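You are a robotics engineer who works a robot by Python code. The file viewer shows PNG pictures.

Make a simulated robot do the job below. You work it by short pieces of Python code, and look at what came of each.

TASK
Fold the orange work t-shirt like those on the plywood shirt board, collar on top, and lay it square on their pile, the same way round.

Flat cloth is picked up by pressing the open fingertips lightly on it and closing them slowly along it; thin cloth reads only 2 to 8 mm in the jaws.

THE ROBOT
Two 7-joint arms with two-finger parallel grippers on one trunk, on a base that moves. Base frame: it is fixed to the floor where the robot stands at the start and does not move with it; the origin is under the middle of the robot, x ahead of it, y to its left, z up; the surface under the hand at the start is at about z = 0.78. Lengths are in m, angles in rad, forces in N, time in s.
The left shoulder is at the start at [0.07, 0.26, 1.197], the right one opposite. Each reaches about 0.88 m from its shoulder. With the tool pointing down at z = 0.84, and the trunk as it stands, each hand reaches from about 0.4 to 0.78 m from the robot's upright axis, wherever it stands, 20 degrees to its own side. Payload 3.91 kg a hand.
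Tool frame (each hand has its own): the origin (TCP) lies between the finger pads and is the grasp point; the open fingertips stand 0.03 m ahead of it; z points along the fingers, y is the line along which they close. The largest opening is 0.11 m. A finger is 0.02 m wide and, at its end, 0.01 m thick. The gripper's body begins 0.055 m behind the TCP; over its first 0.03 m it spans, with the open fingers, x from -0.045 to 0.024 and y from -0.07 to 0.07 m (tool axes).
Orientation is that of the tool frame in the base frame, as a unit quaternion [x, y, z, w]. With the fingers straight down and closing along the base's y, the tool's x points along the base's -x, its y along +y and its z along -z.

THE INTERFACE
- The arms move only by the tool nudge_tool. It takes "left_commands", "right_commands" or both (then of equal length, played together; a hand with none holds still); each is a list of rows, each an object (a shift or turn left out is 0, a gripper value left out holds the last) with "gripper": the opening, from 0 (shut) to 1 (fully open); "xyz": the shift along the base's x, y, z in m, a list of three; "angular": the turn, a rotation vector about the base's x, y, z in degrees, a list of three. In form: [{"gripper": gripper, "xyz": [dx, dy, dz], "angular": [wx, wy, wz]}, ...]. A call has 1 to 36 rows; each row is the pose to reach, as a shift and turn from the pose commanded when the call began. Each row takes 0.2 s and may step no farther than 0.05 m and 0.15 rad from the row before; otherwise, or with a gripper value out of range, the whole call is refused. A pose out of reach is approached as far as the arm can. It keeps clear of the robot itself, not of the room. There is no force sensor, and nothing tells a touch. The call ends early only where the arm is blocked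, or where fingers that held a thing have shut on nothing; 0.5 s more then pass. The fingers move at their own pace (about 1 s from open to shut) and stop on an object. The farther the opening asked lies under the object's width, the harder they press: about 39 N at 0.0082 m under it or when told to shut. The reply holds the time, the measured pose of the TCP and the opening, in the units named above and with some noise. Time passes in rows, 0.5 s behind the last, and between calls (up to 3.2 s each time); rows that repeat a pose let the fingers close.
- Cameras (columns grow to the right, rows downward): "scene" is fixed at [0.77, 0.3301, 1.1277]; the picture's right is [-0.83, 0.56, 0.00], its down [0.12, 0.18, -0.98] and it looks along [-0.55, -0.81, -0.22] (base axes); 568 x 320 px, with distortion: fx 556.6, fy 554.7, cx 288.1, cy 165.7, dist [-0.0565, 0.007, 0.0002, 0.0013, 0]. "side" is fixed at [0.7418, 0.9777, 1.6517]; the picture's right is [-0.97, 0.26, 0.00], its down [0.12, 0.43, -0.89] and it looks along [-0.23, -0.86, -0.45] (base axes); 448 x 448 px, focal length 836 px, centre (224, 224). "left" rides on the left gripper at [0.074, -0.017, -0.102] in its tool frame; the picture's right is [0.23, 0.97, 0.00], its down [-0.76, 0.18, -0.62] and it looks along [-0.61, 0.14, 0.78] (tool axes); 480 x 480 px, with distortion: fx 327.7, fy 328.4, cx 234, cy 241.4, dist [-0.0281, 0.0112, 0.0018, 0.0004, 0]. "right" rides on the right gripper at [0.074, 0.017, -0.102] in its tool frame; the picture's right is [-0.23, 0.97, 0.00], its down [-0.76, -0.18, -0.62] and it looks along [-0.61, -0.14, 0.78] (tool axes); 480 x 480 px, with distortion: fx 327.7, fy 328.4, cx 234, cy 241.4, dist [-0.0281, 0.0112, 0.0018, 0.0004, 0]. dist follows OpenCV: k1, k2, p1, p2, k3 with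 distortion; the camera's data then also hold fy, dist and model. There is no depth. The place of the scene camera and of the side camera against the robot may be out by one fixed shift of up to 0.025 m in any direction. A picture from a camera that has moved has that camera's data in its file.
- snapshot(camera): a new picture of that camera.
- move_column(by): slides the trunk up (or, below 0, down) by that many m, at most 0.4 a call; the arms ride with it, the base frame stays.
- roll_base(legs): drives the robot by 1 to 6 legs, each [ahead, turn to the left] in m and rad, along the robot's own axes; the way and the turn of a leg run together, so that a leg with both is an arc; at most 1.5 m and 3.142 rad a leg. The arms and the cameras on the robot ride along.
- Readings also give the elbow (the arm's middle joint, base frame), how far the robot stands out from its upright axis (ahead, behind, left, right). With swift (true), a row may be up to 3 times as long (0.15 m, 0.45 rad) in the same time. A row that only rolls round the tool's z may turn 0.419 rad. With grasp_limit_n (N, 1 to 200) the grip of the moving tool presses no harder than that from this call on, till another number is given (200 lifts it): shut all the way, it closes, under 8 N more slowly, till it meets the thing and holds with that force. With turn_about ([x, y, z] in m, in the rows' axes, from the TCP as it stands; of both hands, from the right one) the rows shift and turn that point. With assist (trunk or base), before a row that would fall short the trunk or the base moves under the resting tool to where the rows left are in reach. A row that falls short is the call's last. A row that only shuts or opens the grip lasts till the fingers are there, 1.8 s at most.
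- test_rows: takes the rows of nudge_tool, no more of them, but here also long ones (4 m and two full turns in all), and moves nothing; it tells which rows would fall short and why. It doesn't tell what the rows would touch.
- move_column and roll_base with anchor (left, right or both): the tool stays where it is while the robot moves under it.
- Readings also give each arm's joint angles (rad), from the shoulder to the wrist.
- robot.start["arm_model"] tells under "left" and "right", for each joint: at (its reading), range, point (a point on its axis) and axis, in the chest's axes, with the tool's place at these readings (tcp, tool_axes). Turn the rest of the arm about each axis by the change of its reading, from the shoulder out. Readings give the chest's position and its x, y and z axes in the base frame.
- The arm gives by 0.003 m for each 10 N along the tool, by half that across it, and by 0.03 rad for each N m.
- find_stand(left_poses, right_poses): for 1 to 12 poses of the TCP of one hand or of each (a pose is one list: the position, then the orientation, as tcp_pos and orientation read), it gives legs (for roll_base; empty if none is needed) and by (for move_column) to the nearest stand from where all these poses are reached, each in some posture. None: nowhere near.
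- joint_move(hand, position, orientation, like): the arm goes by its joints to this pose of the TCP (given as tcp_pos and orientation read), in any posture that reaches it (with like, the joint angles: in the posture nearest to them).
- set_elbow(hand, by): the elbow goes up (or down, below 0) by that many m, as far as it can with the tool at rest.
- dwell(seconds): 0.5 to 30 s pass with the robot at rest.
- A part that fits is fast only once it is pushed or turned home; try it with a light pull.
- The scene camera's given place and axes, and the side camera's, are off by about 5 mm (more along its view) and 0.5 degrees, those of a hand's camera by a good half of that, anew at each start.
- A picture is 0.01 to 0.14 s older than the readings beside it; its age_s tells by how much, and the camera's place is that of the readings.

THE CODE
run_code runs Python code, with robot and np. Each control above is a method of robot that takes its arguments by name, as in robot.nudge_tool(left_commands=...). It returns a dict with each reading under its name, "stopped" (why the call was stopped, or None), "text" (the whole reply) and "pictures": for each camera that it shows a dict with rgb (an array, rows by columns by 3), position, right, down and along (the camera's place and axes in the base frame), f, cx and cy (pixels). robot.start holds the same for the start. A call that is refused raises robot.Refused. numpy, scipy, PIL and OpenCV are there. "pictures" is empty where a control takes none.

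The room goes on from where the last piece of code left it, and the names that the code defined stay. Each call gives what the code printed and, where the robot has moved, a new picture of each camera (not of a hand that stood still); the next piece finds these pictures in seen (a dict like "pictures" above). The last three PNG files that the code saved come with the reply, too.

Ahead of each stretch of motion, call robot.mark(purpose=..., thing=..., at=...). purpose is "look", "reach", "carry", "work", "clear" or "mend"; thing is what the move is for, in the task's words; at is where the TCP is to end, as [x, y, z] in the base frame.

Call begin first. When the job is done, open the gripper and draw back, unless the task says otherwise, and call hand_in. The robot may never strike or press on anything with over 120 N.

Request:
begin()

```text
The code runs in /workdir/runs/start0.
time: 0.0
left_tcp_pos: [0.3868, -0.0161, 1.0941]
left_orientation: [0.0, 1.0, -0.001, 0.0]
left_width: 0.1099
left_joint angles: [2.525, -0.124, -2.154, 1.986, -0.55, 0.616, -2.559]
left_elbow: [0.299, 0.187, 1.491]
right_tcp_pos: [0.3992, -0.4232, 1.0196]
right_orientation: [0.001, 1.0, 0.001, 0.0]
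right_width: 0.1099
right_joint angles: [2.368, 1.072, -2.323, 2.197, -1.346, 0.271, 2.588]
right_elbow: [0.225, -0.582, 1.326]
trunk travel left (down, up): [-0.707, 0.233]
robot x, y, heading: [-0.0003, 0.0002, -0.001]
stands out: [0.45, 0.28, 0.32, 0.66]
chest position: [0.0002, -0.0003, 1.197]
chest axes: [[1.0, 0.0, -0.0001], [0.0, 1.0, 0.0003], [0.0001, -0.0003, 1.0]]
at 0 s; pictures: scene, right, left, side
```

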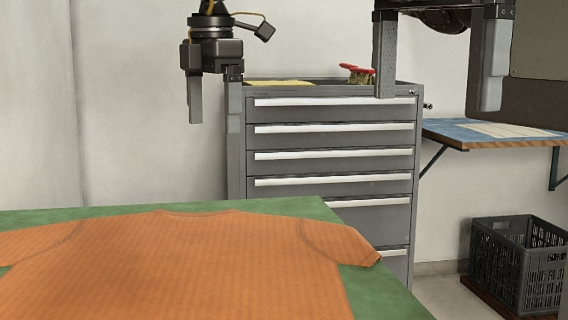

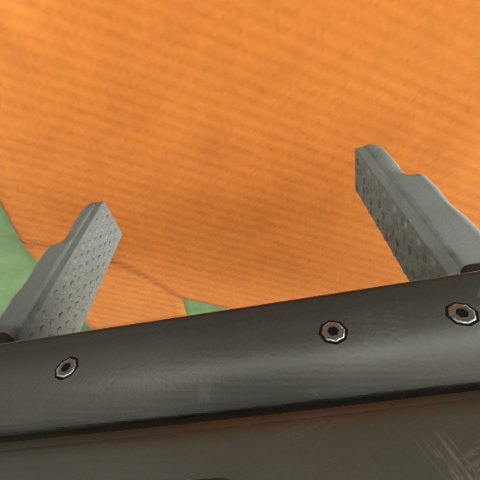

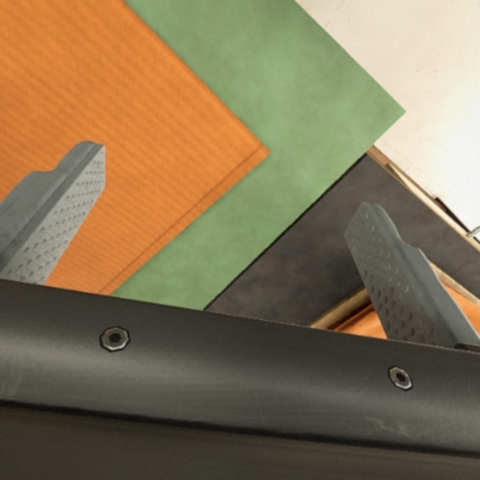

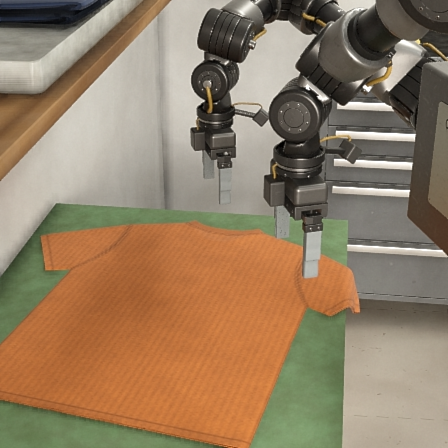

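```python
import cv2, json
from PIL import Image
S=robot.start
print(S.keys())
for k,v in S.items():
    if k not in('pictures','text'): print(k,v)
for k,p in S['pictures'].items():
    print(k,{a:(b if a!='rgb' else b.shape) for a,b in p.items()})
def save(p,name,s=2):
    im=p['rgb'] if isinstance(p,dict) else p
    Image.fromarray(cv2.resize(im,None,fx=s,fy=s,interpolation=cv2.INTER_CUBIC)).save(name)
save(S['pictures']['side'],'side.png',2)
save(S['pictures']['scene'],'scene.png',2)
save(S['pictures']['left'],'left.png',2)
```

```text
dict_keys(['stopped', 'text', 'time', 'left_tcp_pos', 'left_orientation', 'left_width', 'left_joint angles', 'left_elbow', 'right_tcp_pos', 'right_orientation', 'right_width', 'right_joint angles', 'right_elbow', 'trunk travel left (down, up)', 'robot x, y, heading', 'stands out', 'chest position', 'chest axes', 'pictures', 'arm_model'])
stopped None
time 0.0
left_tcp_pos [0.3868, -0.0161, 1.0941]
left_orientation [0.0, 1.0, -0.001, 0.0]
left_width 0.1099
left_joint angles [2.525, -0.124, -2.154, 1.986, -0.55, 0.616, -2.559]
left_elbow [0.299, 0.187, 1.491]
right_tcp_pos [0.3992, -0.4232, 1.0196]
right_orientation [0.001, 1.0, 0.001, 0.0]
right_width 0.1099
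right_joint angles [2.368, 1.072, -2.323, 2.197, -1.346, 0.271, 2.588]
right_elbow [0.225, -0.582, 1.326]
trunk travel left (down, up) [-0.707, 0.233]
robot x, y, heading [-0.0003, 0.0002, -0.001]
stands out [0.45, 0.28, 0.32, 0.66]
chest position [0.0002, -0.0003, 1.197]
chest axes [[1.0, 0.0, -0.0001], [0.0, 1.0, 0.0003], [0.0001, -0.0003, 1.0]]
arm_model {'left': {'at': [2.52462, -0.12479, -2.15304, 1.98584, -0.5503, 0.61558, -2.55935], 'range': [[-1.15192, 2.96706], [-0.40143, 2.56563], [-2.56563, 2.56563], [0.03491, 2.51327], [-1.46608, 1.46608], [-2.00713, 2.00713], [-3.00197, 3.00197]], 'point': [[0.0698, 0.1881, 0.0], [0.0698, 0.2605, 0.0], [0.135, 0.2464, 0.0919], [0.299, 0.1878, 0.2938], [0.349, 0.0095, 0.1505], [0.3864, -0.0152, 0.0873], [0.3864, -0.0153, 0.0323]], 'axis': [[0.0, -1.0, 0.0003], [-0.8158, 0.0002, 0.5784], [-0.5739, 0.1242, -0.8095], [0.7209, 0.5455, -0.4274], [-0.6818, 0.4479, -0.5784], [0.5496, 0.8354, -0.001], [-0.0004, 0.0014, 1.0]], 'slides': [False, False, False, False, False, False, False], 'tcp': [0.3865, -0.0155, -0.1027], 'tool_axes': [[-1.0, -0.0004, -0.0004], [-0.0004, 1.0, -0.0014], [0.0004, -0.0014, -1.0]]}, 'right': {'at': [2.36911, 1.07233, -2.32286, 2.19719, -1.3453, 0.27122, 2.58885], 'range': [[-1.15192, 2.96706], [-0.40143, 2.56563], [-2.56563, 2.56563], [0.03491, 2.51327], [-1.46608, 1.46608], [-2.00713, 2.00713], [-3.00197, 3.00197]], 'point': [[0.0698, -0.1875, 0.0001], [0.0698, -0.2598, 0.0002], [0.1077, -0.3595, 0.0391], [0.2251, -0.5813, 0.1293], [0.3813, -0.4119, 0.0877], [0.399, -0.4228, 0.013], [0.399, -0.4227, -0.042]], 'axis': [[0.0, -1.0, 0.0003], [0.7163, -0.0002, -0.6978], [0.3336, -0.8782, 0.3427], [-0.1043, 0.3269, 0.9393], [0.8195, -0.5068, 0.2674], [0.5258, 0.8506, 0.0005], [-0.0002, 0.0007, -1.0]], 'slides':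 [False, False, False, False, False, False, False], 'tcp': [0.3989, -0.4227, -0.177], 'tool_axes': [[-1.0, 0.001, 0.0002], [0.001, 1.0, 0.0007], [-0.0002, 0.0007, -1.0]]}}
scene {'position': array([0.77  , 0.3301, 1.1277]), 'right': array([-0.8273,  0.5618,  0.    ]), 'down': array([ 0.1211,  0.1784, -0.9765]), 'along': array([-0.5486, -0.8078, -0.2156]), 'f': 556.6, 'cx': 288.1, 'cy': 165.7, 'fy': 554.7, 'dist': array([-0.0565,  0.007 ,  0.0002,  0.0013,  0.    ]), 'model': 'radial', 'age_s': 0.087, 'rgb': (320, 568, 3)}
right {'position': array([ 0.327 , -0.4056,  1.1223]), 'right': array([2.287e-01, 9.735e-01, 4.000e-04]), 'down': array([ 0.7616, -0.1791,  0.6227]), 'along': array([ 0.6063, -0.1421, -0.7824]), 'f': 327.7, 'cx': 234.0, 'cy': 241.4, 'fy': 328.4, 'dist': array([-0.0281,  0.0112,  0.0018,  0.0004,  0.    ]), 'model': 'radial', 'age_s': 0.047, 'rgb': (480, 480, 3)}
left {'position': array([ 0.3137, -0.0333,  1.1959]), 'right': array([-0.2271,  0.9738, -0.0015]), 'down': array([0.7614, 0.1786, 0.6231]), 'along': array([ 0.6072,  0.1404, -0.7821]), 'f': 327.7, 'cx': 234.0, 'cy': 241.4, 'fy': 328.4, 'dist': array([-0.0281,  0.0112,  0.0018,  0.0004,  0.    ]), 'model': 'radial', 'age_s': 0.046, 'rgb': (480, 480, 3)}
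side {'position': array([0.7418, 0.9777, 1.6517]), 'right': array([-0.966 ,  0.2585,  0.    ]), 'down': array([ 0.1158,  0.4327, -0.8941]), 'along': array([-0.2311, -0.8637, -0.4479]), 'f': 836.0, 'cx': 224.0, 'cy': 224.0, 'age_s': 0.089, 'rgb': (448, 448, 3)}
at 0 s; pictures: side.png, scene.png, left.png
```

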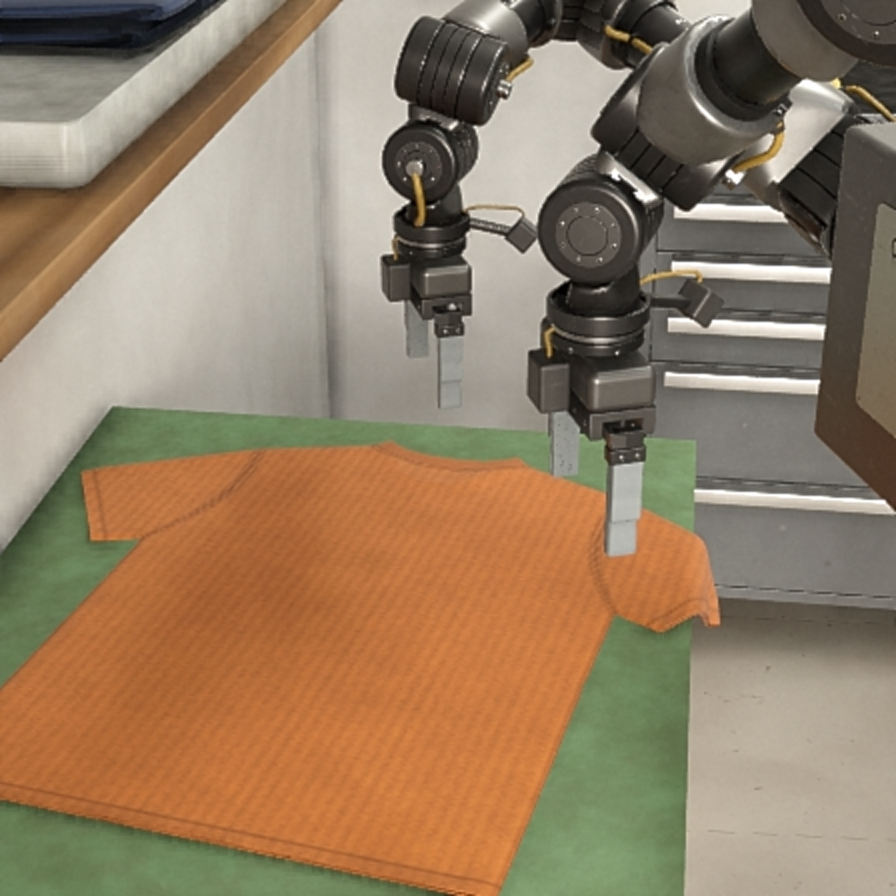

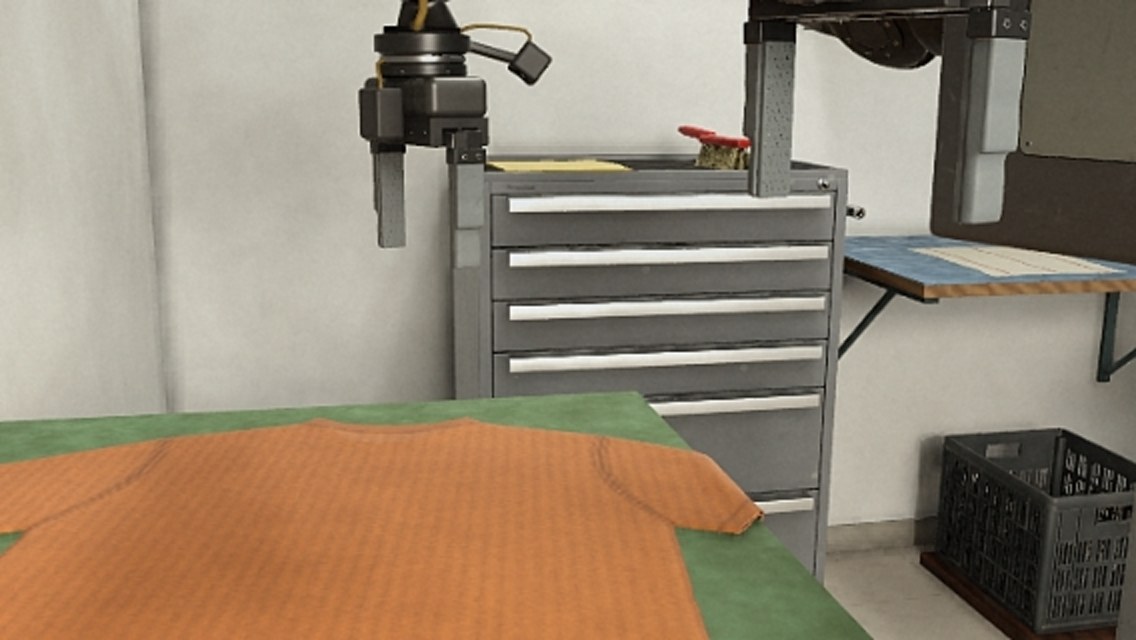

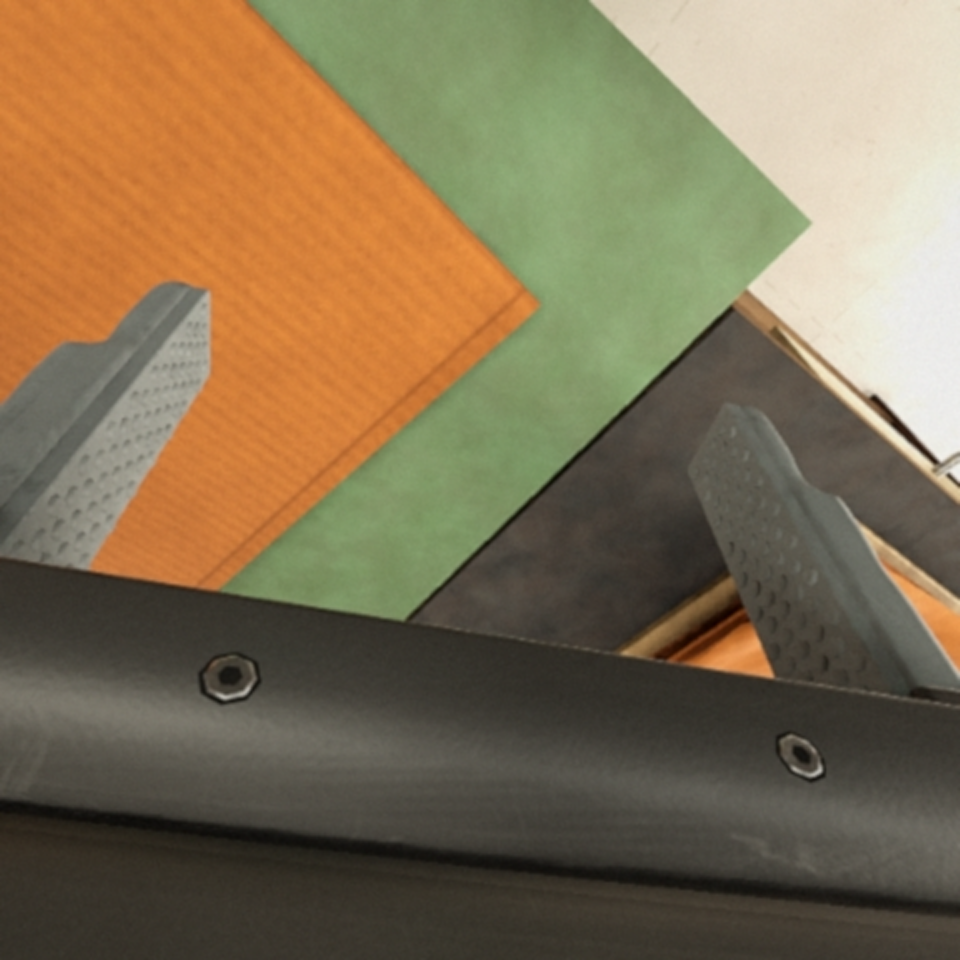

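```python
def KD(p):
    K=np.array([[p['f'],0,p['cx']],[0,p.get('fy',p['f']),p['cy']],[0,0,1.]])
    return K,np.array(p.get('dist',np.zeros(5)),float)
def Rm(p): return np.array([p['right'],p['down'],p['along']],float)
def ray(p,u,v):
    K,D=KD(p)
    x,y=cv2.undistortPoints(np.array([[[u,v]]],float),K,D)[0,0]
    d=Rm(p).T@np.array([x,y,1]);return np.array(p['position'],float),d/np.linalg.norm(d)
def bp(p,u,v,z=0.78):
    o,d=ray(p,u,v);return o+d*(z-o[2])/d[2]
def proj(p,P):
    P=np.atleast_2d(P).astype(float)
    c=(P-p['position'])@Rm(p).T
    K,D=KD(p)
    zz=np.where(c[:,2]>1e-3,c[:,2],np.nan)
    x=c[:,0]/zz;y=c[:,1]/zz;r2=x*x+y*y
    k=1+D[0]*r2+D[1]*r2*r2+D[4]*r2**3
    xd=x*k+2*D[2]*x*y+D[3]*(r2+2*x*x);yd=y*k+D[2]*(r2+2*y*y)+2*D[3]*x*y
    uv=np.c_[K[0,0]*xd+K[0,2],K[1,1]*yd+K[1,2]]
    uv[~(r2<2.5)]=-1e4
    return uv
def tri(obs):
    A=np.zeros((3,3));b=np.zeros(3)
    for p,u,v in obs:
        o,d=ray(p,u,v);M=np.eye(3)-np.outer(d,d);A+=M;b+=M@o
    X=np.linalg.solve(A,b)
    return X,[np.round(proj(p,X)[0]-[u,v],1) for p,u,v in obs]
def ortho(p,z=0.78,xr=(0.1,1.2),yr=(-0.9,0.7),res=0.0015,grid=0.1):
    # up = +x, left = +y
    xs=np.arange(xr[1],xr[0],-res);ys=np.arange(yr[1],yr[0],-res)
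    X,Y=np.meshgrid(xs,ys,indexing='ij')
    uv=proj(p,np.c_[X.ravel(),Y.ravel(),np.full(X.size,z)]).astype(np.float32)
    im=cv2.remap(p['rgb'],uv[:,0].reshape(X.shape),uv[:,1].reshape(X.shape),cv2.INTER_CUBIC)
    im=np.ascontiguousarray(im)
    if grid:
        ov=im.copy()
        for x in np.arange(np.ceil(xr[0]/grid)*grid,xr[1],grid):
            r=int(round((xr[1]-x)/res));cv2.line(ov,(0,r),(im.shape[1],r),(0,255,255),1);cv2.putText(im,'%.2f'%x,(2,r-2),0,0.4,(255,255,255),1);cv2.putText(ov,'%.2f'%x,(2,r-2),0,0.4,(255,255,255),1)
        for y in np.arange(np.ceil(yr[0]/grid)*grid,yr[1],grid):
            c=int(round((yr[1]-y)/res));cv2.line(ov,(c,0),(c,im.shape[0]),(0,255,255),1);cv2.putText(im,'%.2f'%y,(c+2,12),0,0.4,(255,255,255),1);cv2.putText(ov,'%.2f'%y,(c+2,12),0,0.4,(255,255,255),1)
        im=cv2.addWeighted(ov,0.35,im,0.65,0)
    return im
P0=S['pictures']
Image.fromarray(ortho(P0['side'])).save('o_side.png')
Image.fromarray(ortho(P0['scene'])).save('o_scene.png')
Image.fromarray(np.maximum(ortho(P0['left']),0)//2+ortho(P0['right'])//2).save('o_hand.png')
```

```text
at 0 s; pictures: o_side.png, o_scene.png, o_hand.png
```

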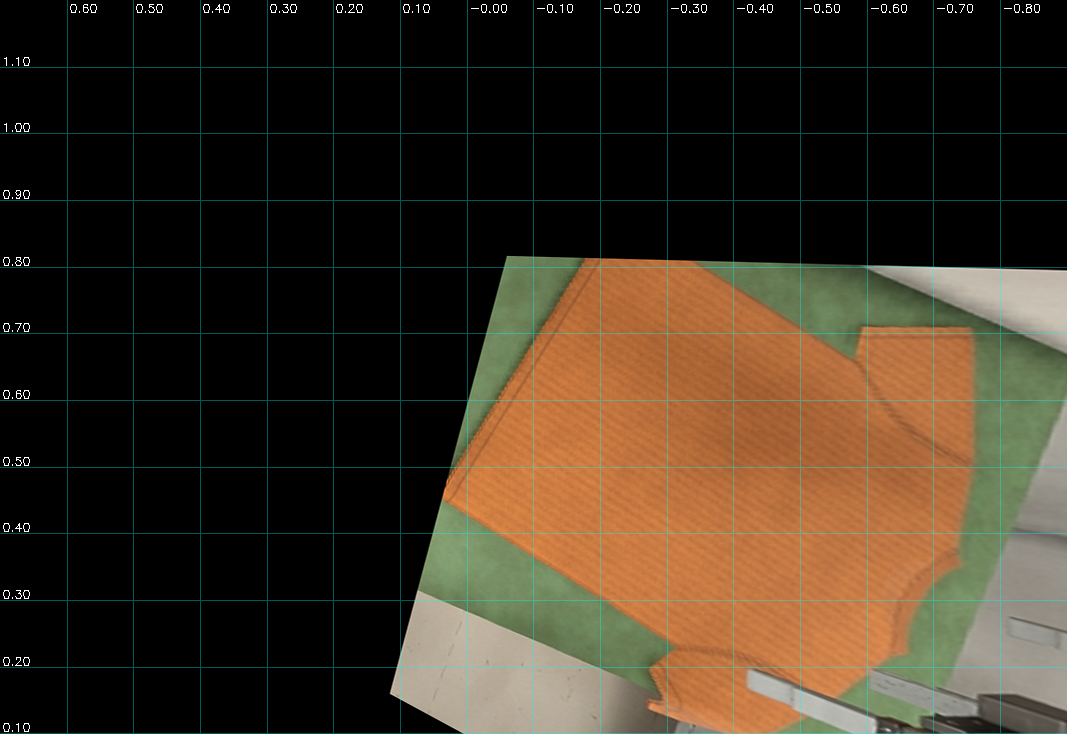

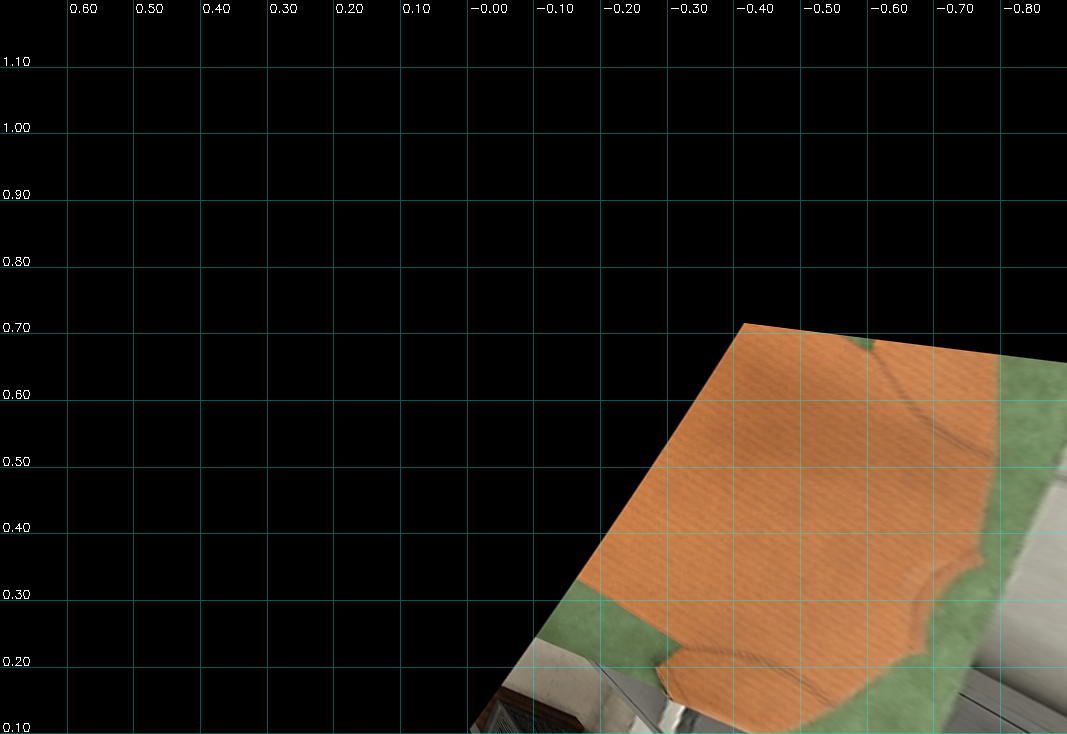

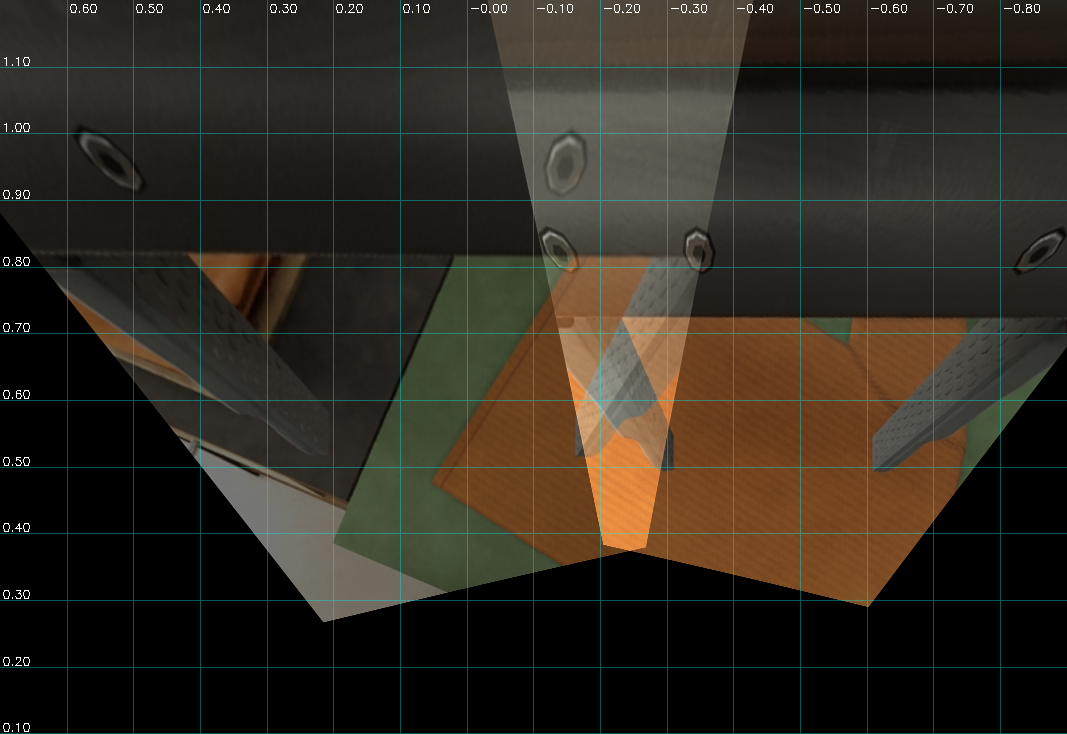

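```python
sd=P0['side'];sc=P0['scene'];lf=P0['left'];rt=P0['right']
print('mat corner',bp(lf,405.5,111),bp(lf,296,0),bp(lf,203,310))
print('side edge',bp(sd,343,447),bp(sd,347.5,220),bp(sd,56,203),bp(sd,0,278))
print('hem corner',tri([(lf,269.5,152),(sd,250,448)]))
print('far armpit',tri([(sd,69,270),(sc,12,267),(rt,184,299)]))
print('near armpit',tri([(sd,306.5,308),(sc,337,263)]))
print('collar',tri([(sd,195,221),(sc,158,209)]),tri([(sd,260,229.5),(sc,235,209)]))
print('table corner',tri([(sd,347.5,220),(sc,319,196)]))
th=np.radians(-23.5);n=np.array([np.cos(th),np.sin(th),0]);t=np.array([-np.sin(th),np.cos(th),0])
for uv in [(0,178),(170,0),(0,157),(155,0),(40,92),(0,92)]:
    o,d=ray(sd,*uv)
    print(uv,[ (D,np.round(o+d*(D-n@o)/(n@d),3).tolist()) for D in (0.6,0.7,0.8)])
```

```text
mat corner [0.38638689 0.2015992  0.78      ] [0.31183548 0.03125621 0.78      ] [0.81641599 0.02126457 0.78      ]
side edge [0.31291376 0.07414322 0.78      ] [ 0.00619988 -0.64846809  0.78      ] [ 0.66007936 -0.92067227  0.78      ] [ 0.80250307 -0.58246199  0.78      ]
hem corner (array([0.46237948, 0.05279847, 0.79779795]), [array([ 4.5, -5. ]), array([-5.3, -2. ])])
far armpit (array([ 0.67106082, -0.56283606,  0.79175617]), [array([-4.2, -0.6]), array([ 5.3, -0.4]), array([ 0.2, -1. ])])
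near armpit (array([ 0.22859778, -0.32246987,  0.77621129]), [array([-0.8, -1.7]), array([1.3, 1.9])])
collar (array([ 0.35816818, -0.75183852,  0.77952503]), [array([-3.4, -2.5]), array([4.1, 2.4])]) (array([ 0.21768966, -0.67617259,  0.77515247]), [array([-2.1, -2.3]), array([2.5, 2.2])])
table corner (array([-6.03511187e-04, -6.70123881e-01,  7.72883928e-01]), [array([-1.1, -1.6]), array([1.3, 1.4])])
(0, 178) [(0.6, [0.758, 0.239, 1.344]), (0.7, [0.764, 0.001, 1.245]), (0.8, [0.769, -0.238, 1.145])]
(170, 0) [(0.6, [0.453, -0.463, 1.35]), (0.7, [0.36, -0.928, 1.253]), (0.8, [0.266, -1.393, 1.156])]
(0, 157) [(0.6, [0.756, 0.234, 1.363]), (0.7, [0.761, -0.006, 1.269]), (0.8, [0.765, -0.247, 1.176])]
(155, 0) [(0.6, [0.498, -0.359, 1.374]), (0.7, [0.42, -0.79, 1.284]), (0.8, [0.341, -1.222, 1.194])]
(40, 92) [(0.6, [0.71, 0.129, 1.388]), (0.7, [0.7, -0.146, 1.303]), (0.8, [0.69, -0.42, 1.218])]
(0, 92) [(0.6, [0.749, 0.218, 1.419]), (0.7, [0.751, -0.028, 1.344]), (0.8, [0.754, -0.273, 1.269])]
at 0 s; pictures: none, as the robot has not moved
```

```python
from scipy.spatial.transform import Rotation as Ro, Slerp
DOWN=Ro.from_quat([0,1,0,0])
def ori(yaw,pitch=0,roll=0):
    # yaw about z; pitch>0 : fingers lean forward (along yaw dir); roll>0: fingers lean to the left
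    return Ro.from_euler('z',yaw,degrees=True)*Ro.from_euler('x',roll,degrees=True)*Ro.from_euler('y',-pitch,degrees=True)*DOWN
cmd={h:[np.array(S[h+'_tcp_pos']),Ro.from_quat(S[h+'_orientation']),1.0] for h in('left','right')}
last=S
def sync(r,hands=('left','right')):
    for h in hands:
        cmd[h][0]=np.array(r[h+'_tcp_pos']);cmd[h][1]=Ro.from_quat(r[h+'_orientation'])
def rows_of(h,poses):
    p0,R0,_=cmd[h]
    return [{'gripper':float(np.clip(g,0,1)),'xyz':(np.array(p)-p0).tolist(),'angular':np.degrees((R*R0.inv()).as_rotvec()).tolist()} for p,R,g in poses]
def seg(a,b,n,ease=True):
    out=[];sl=Slerp([0,1],Ro.concatenate([a[1],b[1]]))
    for i in range(1,n+1):
        s=i/n
        if ease: s=0.5*s+0.5*(0.5-0.5*np.cos(np.pi*s))
        out.append((np.array(a[0])*(1-s)+np.array(b[0])*s,sl(s),a[2]*(1-s)+b[2]*s))
    return out
def show(r):
    for k in r:
        if k not in('text','pictures','chest axes'): print(k,r[k])
def play(left=None,right=None,quiet=False,**kw):
    global last
    a={}
    if left: a['left_commands']=rows_of('left',left)
    if right: a['right_commands']=rows_of('right',right)
    r=robot.nudge_tool(**a,**kw);last=r
    for h,ps in(('left',left),('right',right)):
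        if ps:
            cmd[h]=[np.array(ps[-1][0],float),ps[-1][1],ps[-1][2]]
            if r['stopped']: sync(r,(h,))
    if not quiet: show(r)
    return r
def test(left=None,right=None):
    a={}
    if left: a['left_commands']=rows_of('left',left)
    if right: a['right_commands']=rows_of('right',right)
    r=robot.test_rows(**a);print(r['text']);return r
tgt=(np.array([0.60,0.49,1.13]),ori(-23.5),1.0)
L=seg(cmd['left'],tgt,16)
test(left=L)
robot.mark(purpose='look',thing='pile on the plywood shirt board',at=tgt[0].tolist())
r=play(left=L)
P1=r['pictures'];print(P1.keys())
save(P1['left'],'left.png',2)
```

```text
left hand would fall short: row 6, 7, 8, 9, 10, 11, 12, 13, 14, 15, 16 (row 6: joint 3, 7 at its end (1 is at the shoulder); short by 0.028 m and 0.017 rad; another posture of the arm reaches the last pose; with assist the robot looks for a place from which the rows are in reach)
stopped None
time 2.6
left_tcp_pos [0.4474, 0.1309, 1.1049]
left_orientation [0.058, 0.998, 0.0, 0.001]
left_width 0.1099
left_joint angles [2.621, 0.066, -2.557, 2.059, -0.408, 0.621, -3.011]
left_elbow [0.281, 0.268, 1.512]
left hand out of reach, approached as far as the arm can row 6 (row 6: joint 3, 7 at its end (1 is at the shoulder); short by 0.028 m and 0.017 rad)
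right_tcp_pos [0.3993, -0.4232, 1.0195]
right_orientation [0.001, 1.0, 0.001, 0.0]
right_width 0.1099
right_joint angles [2.37, 1.073, -2.323, 2.196, -1.346, 0.272, 2.587]
right_elbow [0.225, -0.582, 1.326]
left joints allow a turn about the tool's z of [0.0, -6.109]
trunk travel left (down, up) [-0.707, 0.233]
robot x, y, heading [-0.0003, 0.0002, -0.001]
stands out [0.5, 0.28, 0.34, 0.66]
chest position [0.0, -0.0001, 1.1966]
dict_keys([])
Traceback (most recent call last):
  File "code4", line 48, in <module>
    save(P1['left'],'left.png',2)
         ~~^^^^^^^^
KeyError: 'left'
at 3 s; pictures: scene, left, side
```

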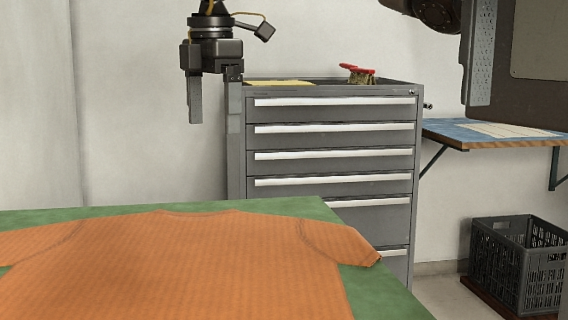

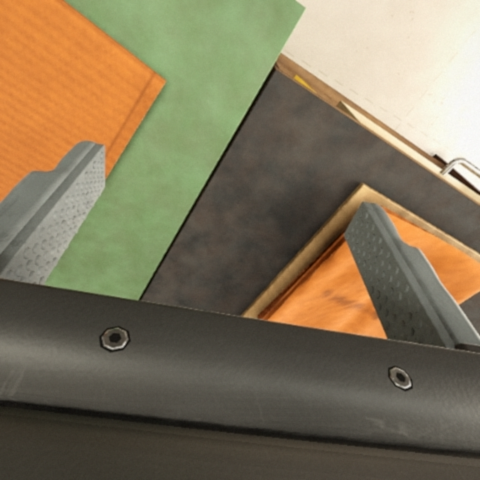

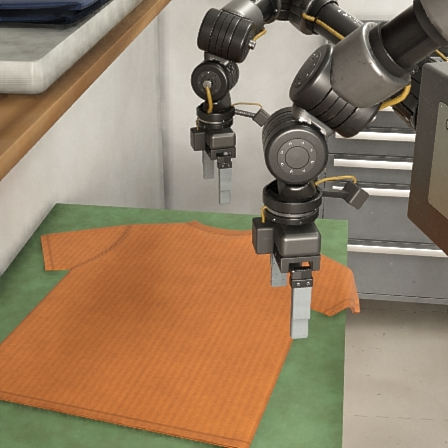

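```python
P1=dict(seen)
AM=S['arm_model']
def fk(h,q,full=False):
    m=AM[h];R=np.eye(3);p=np.zeros(3);pts=[];axs=[]
    for i in range(7):
        a=np.array(m['axis'][i]);a=a/np.linalg.norm(a);c=np.array(m['point'][i])
        pts.append(R@c+p);axs.append(R@a)
        Ri=Ro.from_rotvec(a*(q[i]-m['at'][i])).as_matrix()
        p=R@(c-Ri@c)+p;R=R@Ri
    T=R@np.array(m['tcp'])+p;A=R@np.array(m['tool_axes']).T
    return (T,A,np.array(pts),np.array(axs)) if full else (T,A)
print(fk('left',r['left_joint angles']),np.array(r['left_tcp_pos'])-r['chest position'])
for yaw,pos in [(0,(0.6,0.45,1.13)),(20,(0.58,0.38,1.13)),(35,(0.58,0.33,1.13)),(10,(0.6,0.40,1.13)),(66,(0.68,0.2,1.13))]:
    print(yaw,pos);test(left=seg(cmd['left'],(np.array(pos),ori(yaw),1.),12))
Image.fromarray(ortho(P1['left'],xr=(0.2,1.2),yr=(-0.3,0.9))).save('o.png')
```

```text
(array([ 0.4475865 ,  0.13060967, -0.09168873]), array([[-0.99294963,  0.11848534,  0.00352979],
       [ 0.11848104,  0.99295626, -0.0015275 ],
       [-0.00368647, -0.00109836, -0.99999366]])) [ 0.4474  0.131  -0.0917]
0 (0.6, 0.45, 1.13)
every row is in reach
20 (0.58, 0.38, 1.13)
every row is in reach
35 (0.58, 0.33, 1.13)
every row is in reach
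10 (0.6, 0.4, 1.13)
every row is in reach
66 (0.68, 0.2, 1.13)
left hand would fall short: row 9, 10, 11, 12 (row 9: the arm would meet the robot's body; short by 0.018 m and 0.087 rad; no clear posture reaches the last pose from here; it does with the base 0.3 m ahead and 0.0 to the left and the trunk moved by -0.15; it does with the tool turned by [-0.262, 0.035, 0.0] rad about the base axes; with assist the robot looks for a place from which the rows are in reach)
at 3 s; pictures: scene, side, o.png
```

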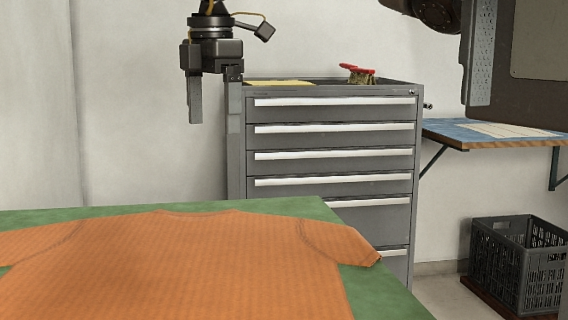

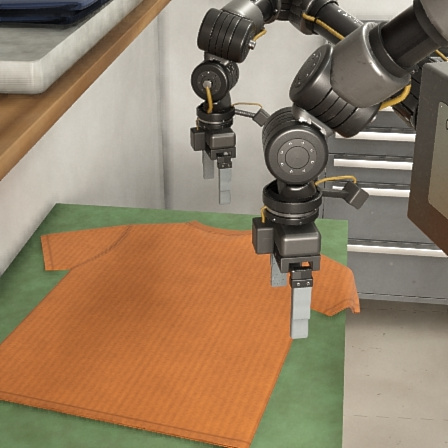

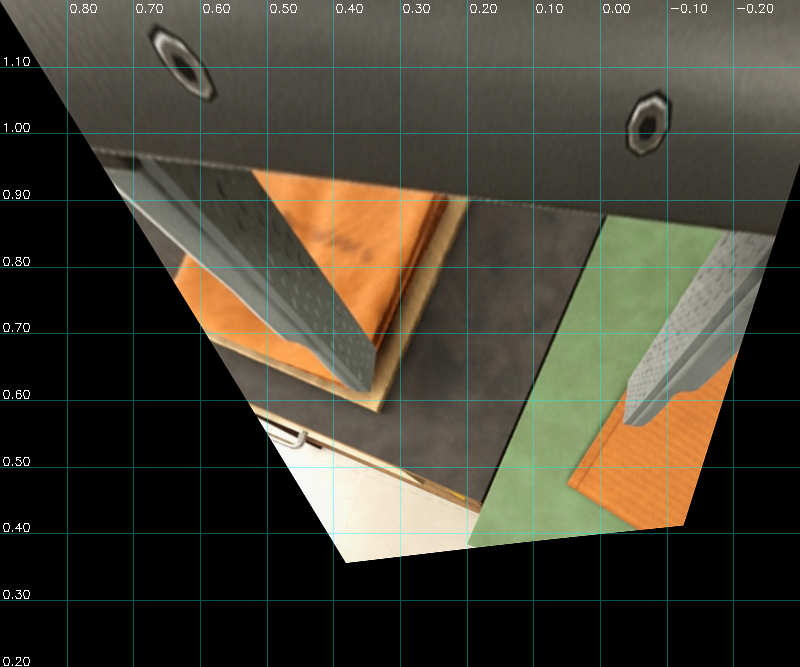

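```python
def ok(left=None,right=None,v=True):
    a={}
    if left: a['left_commands']=rows_of('left',left)
    if right: a['right_commands']=rows_of('right',right)
    t_=robot.test_rows(**a)['text']
    good='fall short' not in t_
    if v or not good: print(t_)
    return good
tgt=(np.array([0.66,0.40,1.14]),ori(0),1.0)
L=seg(cmd['left'],tgt,11)
if ok(left=L):
    robot.mark(purpose='look',thing='pile on the plywood shirt board',at=tgt[0].tolist())
    r=play(left=L)
    p=robot.snapshot(camera='left')['pictures']['left'];P2=p
    save(p,'left.png',2)
    Image.fromarray(ortho(p,z=0.81,xr=(0.5,1.2),yr=(0.0,0.8),res=0.001)).save('o.png')
```

```text
every row is in reach
stopped None
time 5.9
left_tcp_pos [0.5079, 0.0411, 1.1142]
left_orientation [-0.147, 0.989, 0.001, 0.0]
left_width 0.1099
left_joint angles [2.417, -0.042, -2.32, 1.674, -0.702, 0.77, -2.683]
left_elbow [0.336, 0.221, 1.466]
right_tcp_pos [0.3993, -0.4234, 1.0194]
right_orientation [0.001, 1.0, 0.001, 0.0]
right_width 0.1099
right_joint angles [2.367, 1.073, -2.323, 2.196, -1.344, 0.271, 2.588]
right_elbow [0.225, -0.582, 1.326]
left joints allow a turn about the tool's z of [0.349, -5.934]
trunk travel left (down, up) [-0.707, 0.233]
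robot x, y, heading [-0.0003, 0.0002, -0.001]
stands out [0.56, 0.28, 0.33, 0.66]
chest position [0.0001, -0.0002, 1.1974]
at 6 s; pictures: scene, left, side, left.png, o.png
```

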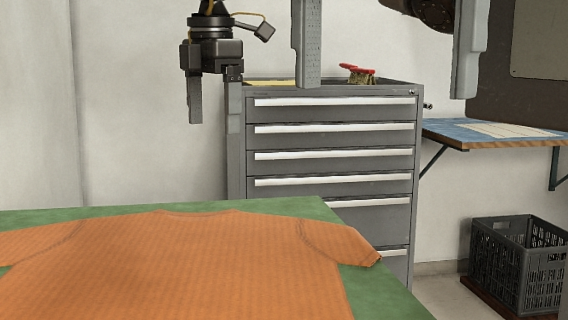

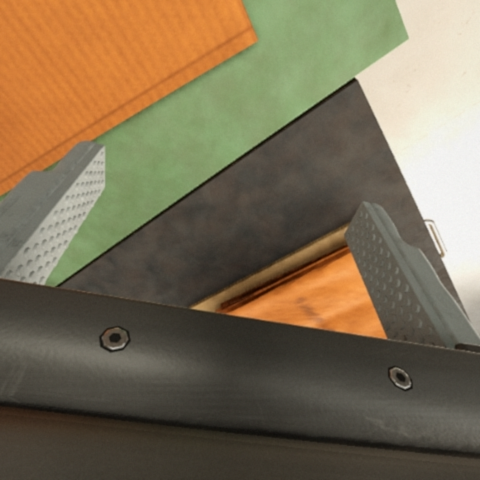

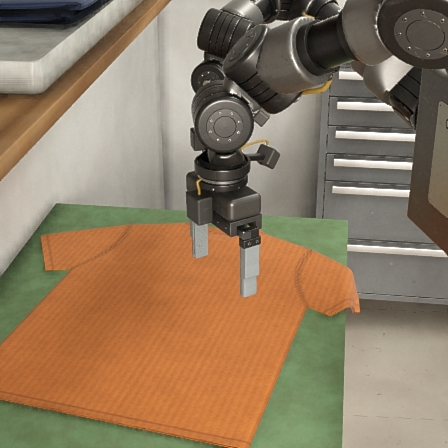

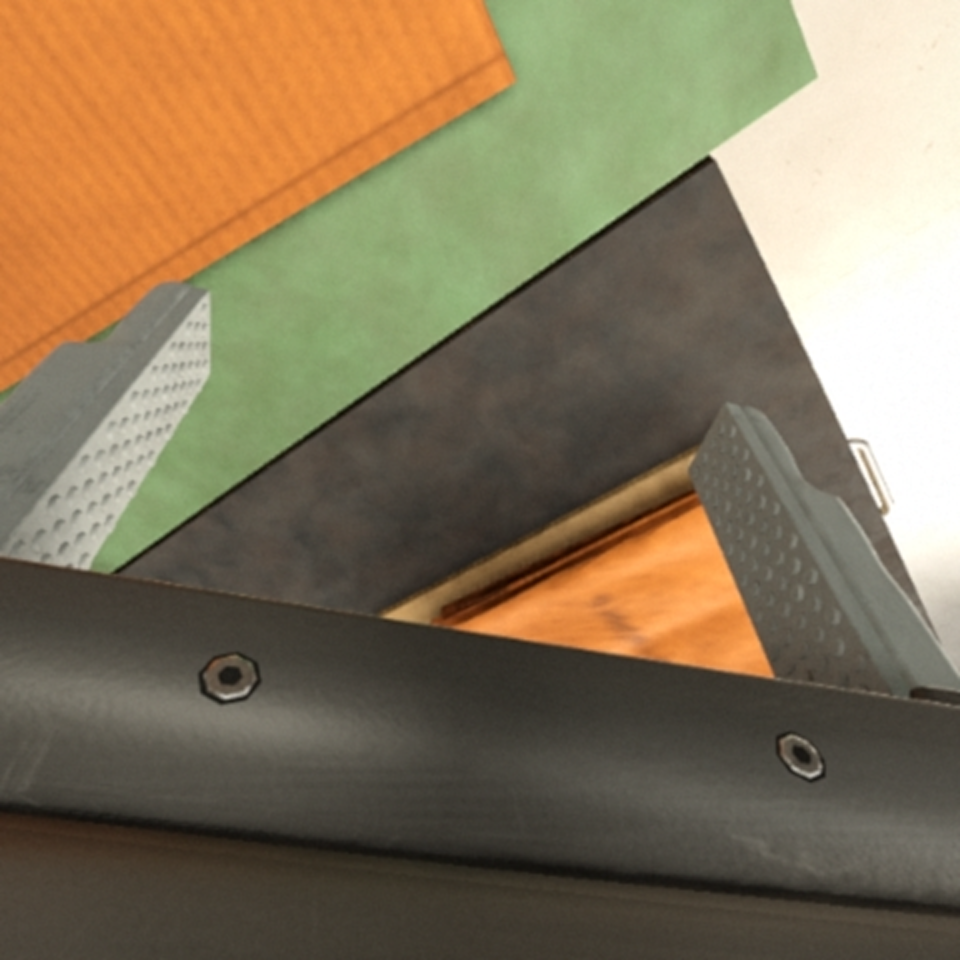

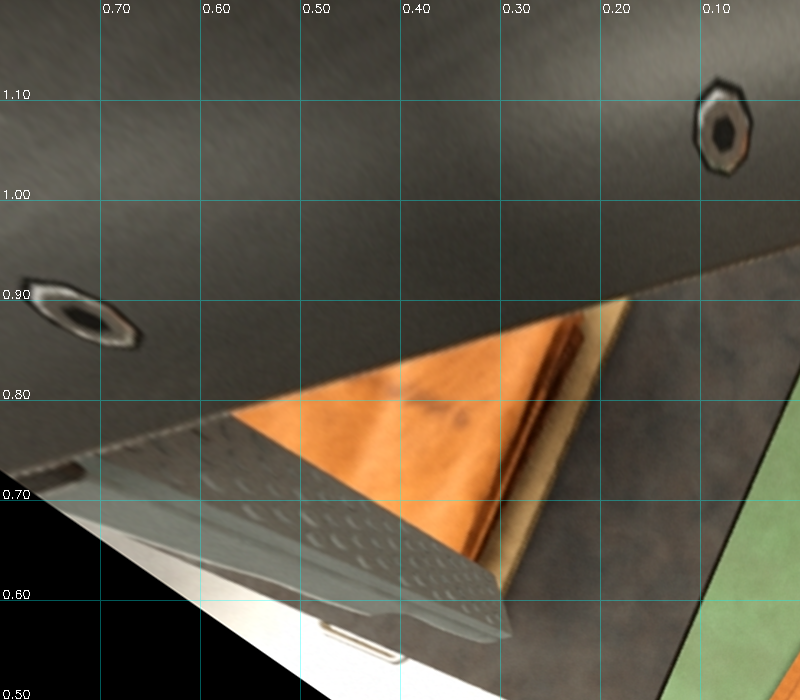

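```python
def play(left=None,right=None,quiet=False,**kw):
    global last
    a={}
    if left: a['left_commands']=rows_of('left',left)
    if right: a['right_commands']=rows_of('right',right)
    r=robot.nudge_tool(**a,**kw);last=r
    short=bool(r['stopped']) or any('out of reach' in k or 'blocked' in k for k in r) or 'out of reach' in r['text']
    for h,ps in(('left',left),('right',right)):
        if ps:
            cmd[h]=[np.array(ps[-1][0],float),ps[-1][1],ps[-1][2]]
            e=np.linalg.norm(cmd[h][0]-r[h+'_tcp_pos'])
            if short or e>0.012:
                print('!!! DEVIATION',h,round(e,4),r['stopped']);sync(r,(h,))
    r['short']=short
    if not quiet: show(r)
    return r
P1b=P2
sync(last)
tgt=(np.array([0.66,0.40,1.14]),ori(0),1.0)
L=seg(cmd['left'],tgt,13)
if ok(left=L):
    robot.mark(purpose='look',thing='pile on the plywood shirt board',at=tgt[0].tolist())
    r=play(left=L)
    p=robot.snapshot(camera='left')['pictures']['left'];P2=p
    save(p,'left.png',2)
    Image.fromarray(ortho(p,z=0.81,xr=(0.5,1.2),yr=(0.0,0.8),res=0.001)).save('o.png')
```

```text
left hand would fall short: row 5, 6, 7, 8, 9, 10, 11, 12, 13 (row 5: joint 3, 7 at its end (1 is at the shoulder); short by 0.014 m and 0.017 rad; another posture of the arm reaches the last pose; with assist the robot looks for a place from which the rows are in reach)
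at 6 s; pictures: scene, side
```

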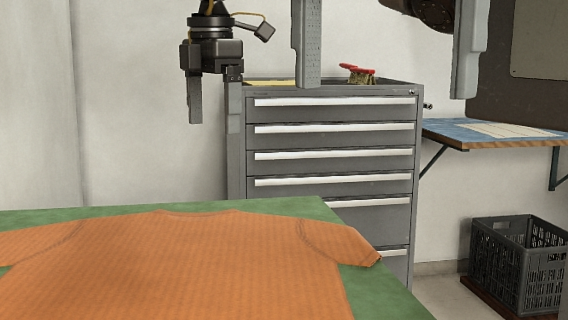

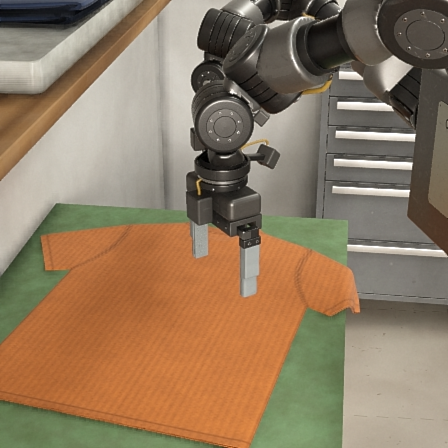

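```python
for yaw,pos in [(17,(0.65,0.36,1.14)),(25,(0.65,0.33,1.14)),(35,(0.66,0.30,1.14)),(45,(0.68,0.27,1.14))]:
    print(yaw,pos);test(left=seg(cmd['left'],(np.array(pos),ori(yaw),1.),12))
from scipy.optimize import least_squares
def ik(h,pos,R,q0,wq=0.01,qref=None):
    # pos,R in chest frame
    lo,hi=np.array(AM[h]['range']).T
    qref=np.array(q0 if qref is None else qref)
    def f(q):
        T,A=fk(h,q)
        return np.r_[(T-pos)*10,Ro.from_matrix(A@R.as_matrix().T).as_rotvec()*2,wq*(q-qref)]
    s=least_squares(f,np.clip(q0,lo+1e-3,hi-1e-3),bounds=(lo,hi),max_nfev=60)
    return s.x,np.linalg.norm(s.fun[:6])
rng=np.random.default_rng(0)
def scan(h,pos,R,N=25,chest=np.array([0,0,1.197])):
    lo,hi=np.array(AM[h]['range']).T;out=[]
    for i in range(N):
        q,e=ik(h,np.array(pos)-chest,R,rng.uniform(lo,hi),wq=0.002)
        if e<0.01: out.append((fk(h,q,True)[2][3]+chest,q))
    out.sort(key=lambda a:a[0][2])
    for e,q in out: print(np.round(e,2),np.round(q,2))
scan('left',(0.66,0.40,1.14),ori(0))
```

```text
17 (0.65, 0.36, 1.14)
left hand would fall short: row 6, 7, 8, 9, 10, 11, 12 (row 6: joint 3, 7 at its end (1 is at the shoulder); short by 0.026 m and 0.0 rad; another posture of the arm reaches the last pose; with assist the robot looks for a place from which the rows are in reach)
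25 (0.65, 0.33, 1.14)
left hand would fall short: row 7, 8, 9, 10, 11, 12 (row 7: joint 3, 7 at its end (1 is at the shoulder); short by 0.03 m and 0.017 rad; another posture of the arm reaches the last pose; with assist the robot looks for a place from which the rows are in reach)
35 (0.66, 0.3, 1.14)
left hand would fall short: row 8, 9, 10, 11, 12 (row 8: joint 3, 7 at its end (1 is at the shoulder); short by 0.019 m and 0.017 rad; another posture of the arm reaches the last pose; with assist the robot looks for a place from which the rows are in reach)
45 (0.68, 0.27, 1.14)
left hand would fall short: row 9, 10, 11, 12 (row 9: joint 3, 7 at its end (1 is at the shoulder); short by 0.01 m and 0.017 rad; the last pose is in reach with the trunk moved by 0.05 m; with assist the robot looks for a place from which the rows are in reach)
[0.4  0.34 1.37] [ 2.13  0.16  2.56  0.77  1.19  1.13 -2.44]
[0.4  0.34 1.37] [ 2.14  0.16  2.57  0.8   1.16  1.13 -2.48]
[0.4  0.34 1.37] [ 2.14  0.16  2.57  0.8   1.16  1.13 -2.48]
at 6 s; pictures: scene, side
```

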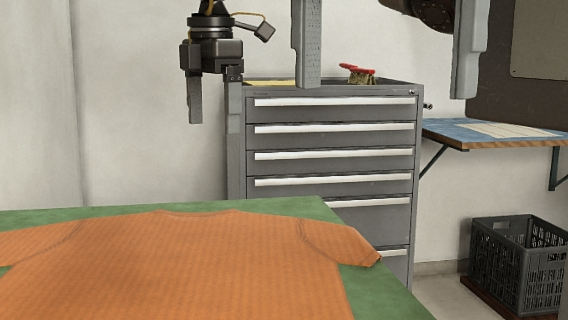

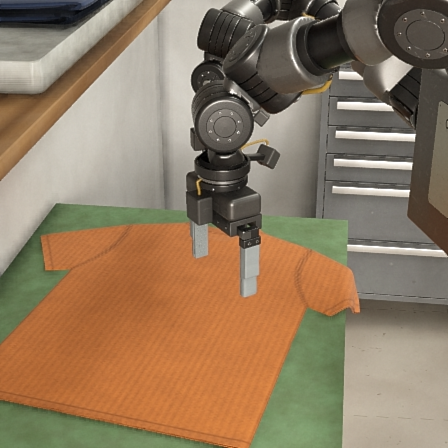

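```python
def ikn(h,pos,R,q0,fix=None,it=60):
    q=np.array(q0,float);Rt=R.as_matrix()
    for i in range(it):
        T,A,pts,axs=fk(h,q,True)
        e=np.r_[pos-T,0.3*Ro.from_matrix(Rt@A.T).as_rotvec()]
        if np.linalg.norm(e)<2e-4: break
        J=np.vstack([np.cross(axs,T-pts).T,0.3*axs.T])
        if fix is not None: J[:,fix]=0
        dq=J.T@np.linalg.solve(J@J.T+1e-4*np.eye(6),e)
        q+=dq*min(1,0.4/np.abs(dq).max())
    return q,np.linalg.norm(e)
def family(h,pos,R,chest=np.array([0,0,1.197]),head=0,pr=True):
    Rh=Ro.from_euler('z',head,degrees=True)
    pc=Rh.inv().apply(np.array(pos)-chest);Rc=Rh.inv()*R
    lo,hi=np.array(AM[h]['range']).T
    q=np.array([2.3,0.6,-2.5,1.6,-0.7,0.6,0.0]);out=[]
    for q3 in np.arange(-2.5,-0.7,0.2):
        q0=q.copy();q0[2]=q3
        q1,e=ikn(h,pc,Rc,q0,fix=2)
        q1[6]=(q1[6]+np.pi)%(2*np.pi)-np.pi
        if e<1e-3:
            q=q1;el=Rh.apply(fk(h,q,True)[2][3])+chest
            m=np.minimum(q-lo,hi-q)
            out.append((q.copy(),el,m.min()))
            if pr: print(np.round(q,2),'elbow',np.round(el,2),'margin %.2f j%d'%(m.min(),m.argmin()+1))
    return out
for y in (0,20,40):
    print(y);family('left',(0.64,0.38,1.12),ori(y))
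print('now');family('left',cmd['left'][0],cmd['left'][1]);
```

```text
0
[ 2.16  0.35 -2.5   0.97 -1.33  0.84  2.03] elbow [0.38 0.37 1.38] margin 0.07 j3
[ 2.08  0.37 -2.3   0.84 -1.53  0.7   1.88] elbow [0.39 0.37 1.36] margin -0.07 j5
[ 2.02  0.37 -2.1   0.71 -1.68  0.53  1.77] elbow [0.4  0.37 1.34] margin -0.21 j5
[ 1.96  0.37 -1.9   0.58 -1.79  0.34  1.69] elbow [0.41 0.37 1.33] margin -0.32 j5
[ 1.91  0.35 -1.7   0.45 -1.86  0.14  1.63] elbow [0.42 0.36 1.32] margin -0.39 j5
[ 1.89  0.31 -1.5   0.27 -1.9  -0.08  1.55] elbow [0.42 0.35 1.31] margin -0.44 j5
20
[ 2.16  0.35 -2.5   0.97 -1.33  0.84  2.38] elbow [0.38 0.37 1.38] margin 0.07 j3
[ 2.08  0.37 -2.3   0.84 -1.53  0.7   2.23] elbow [0.39 0.37 1.36] margin -0.07 j5
[ 2.02  0.37 -2.1   0.71 -1.68  0.53  2.12] elbow [0.4  0.37 1.34] margin -0.21 j5
[ 1.96  0.37 -1.9   0.58 -1.79  0.34  2.04] elbow [0.41 0.37 1.33] margin -0.32 j5
[ 1.91  0.35 -1.7   0.45 -1.86  0.14  1.98] elbow [0.42 0.36 1.32] margin -0.39 j5
[ 1.89  0.31 -1.5   0.27 -1.9  -0.08  1.9 ] elbow [0.42 0.35 1.31] margin -0.44 j5
40
[ 2.16  0.35 -2.5   0.97 -1.33  0.84  2.73] elbow [0.38 0.37 1.38] margin 0.07 j3
[ 2.08  0.37 -2.3   0.84 -1.53  0.7   2.58] elbow [0.39 0.37 1.36] margin -0.07 j5
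[ 2.02  0.37 -2.1   0.71 -1.68  0.53  2.47] elbow [0.4  0.37 1.34] margin -0.21 j5
[ 1.96  0.37 -1.9   0.58 -1.79  0.34  2.39] elbow [0.41 0.37 1.33] margin -0.32 j5
[ 1.91  0.35 -1.7   0.45 -1.86  0.14  2.33] elbow [0.42 0.36 1.32] margin -0.39 j5
[ 1.89  0.31 -1.5   0.27 -1.9  -0.08  2.25] elbow [0.42 0.35 1.31] margin -0.44 j5
now
[ 2.5  -0.12 -2.5   1.69 -0.42  0.81 -2.56] elbow [0.31 0.2  1.48] margin 0.07 j3
[ 2.41 -0.04 -2.3   1.67 -0.73  0.77 -2.7 ] elbow [0.34 0.22 1.46] margin 0.27 j3
[ 2.3   0.03 -2.1   1.63 -1.02  0.7  -2.81] elbow [0.36 0.24 1.44] margin 0.19 j7
[ 2.18  0.06 -1.9   1.59 -1.28  0.6  -2.91] elbow [0.39 0.26 1.41] margin 0.09 j7
[ 2.06  0.08 -1.7   1.54 -1.51  0.49 -2.98] elbow [0.41 0.26 1.37] margin -0.04 j5
[ 1.94  0.08 -1.5   1.48 -1.71  0.36 -3.02] elbow [0.42 0.26 1.34] margin -0.24 j5
[ 1.83  0.05 -1.3   1.43 -1.89  0.22 -3.04] elbow [0.43 0.25 1.3 ] margin -0.43 j5
[ 1.73  0.01 -1.1   1.37 -2.07  0.06 -3.03] elbow [0.44 0.24 1.27] margin -0.60 j5
[ 1.64 -0.05 -0.9   1.31 -2.24 -0.09 -3.  ] elbow [0.44 0.22 1.24] margin -0.77 j5
at 6 s; pictures: none, as the robot has not moved
```

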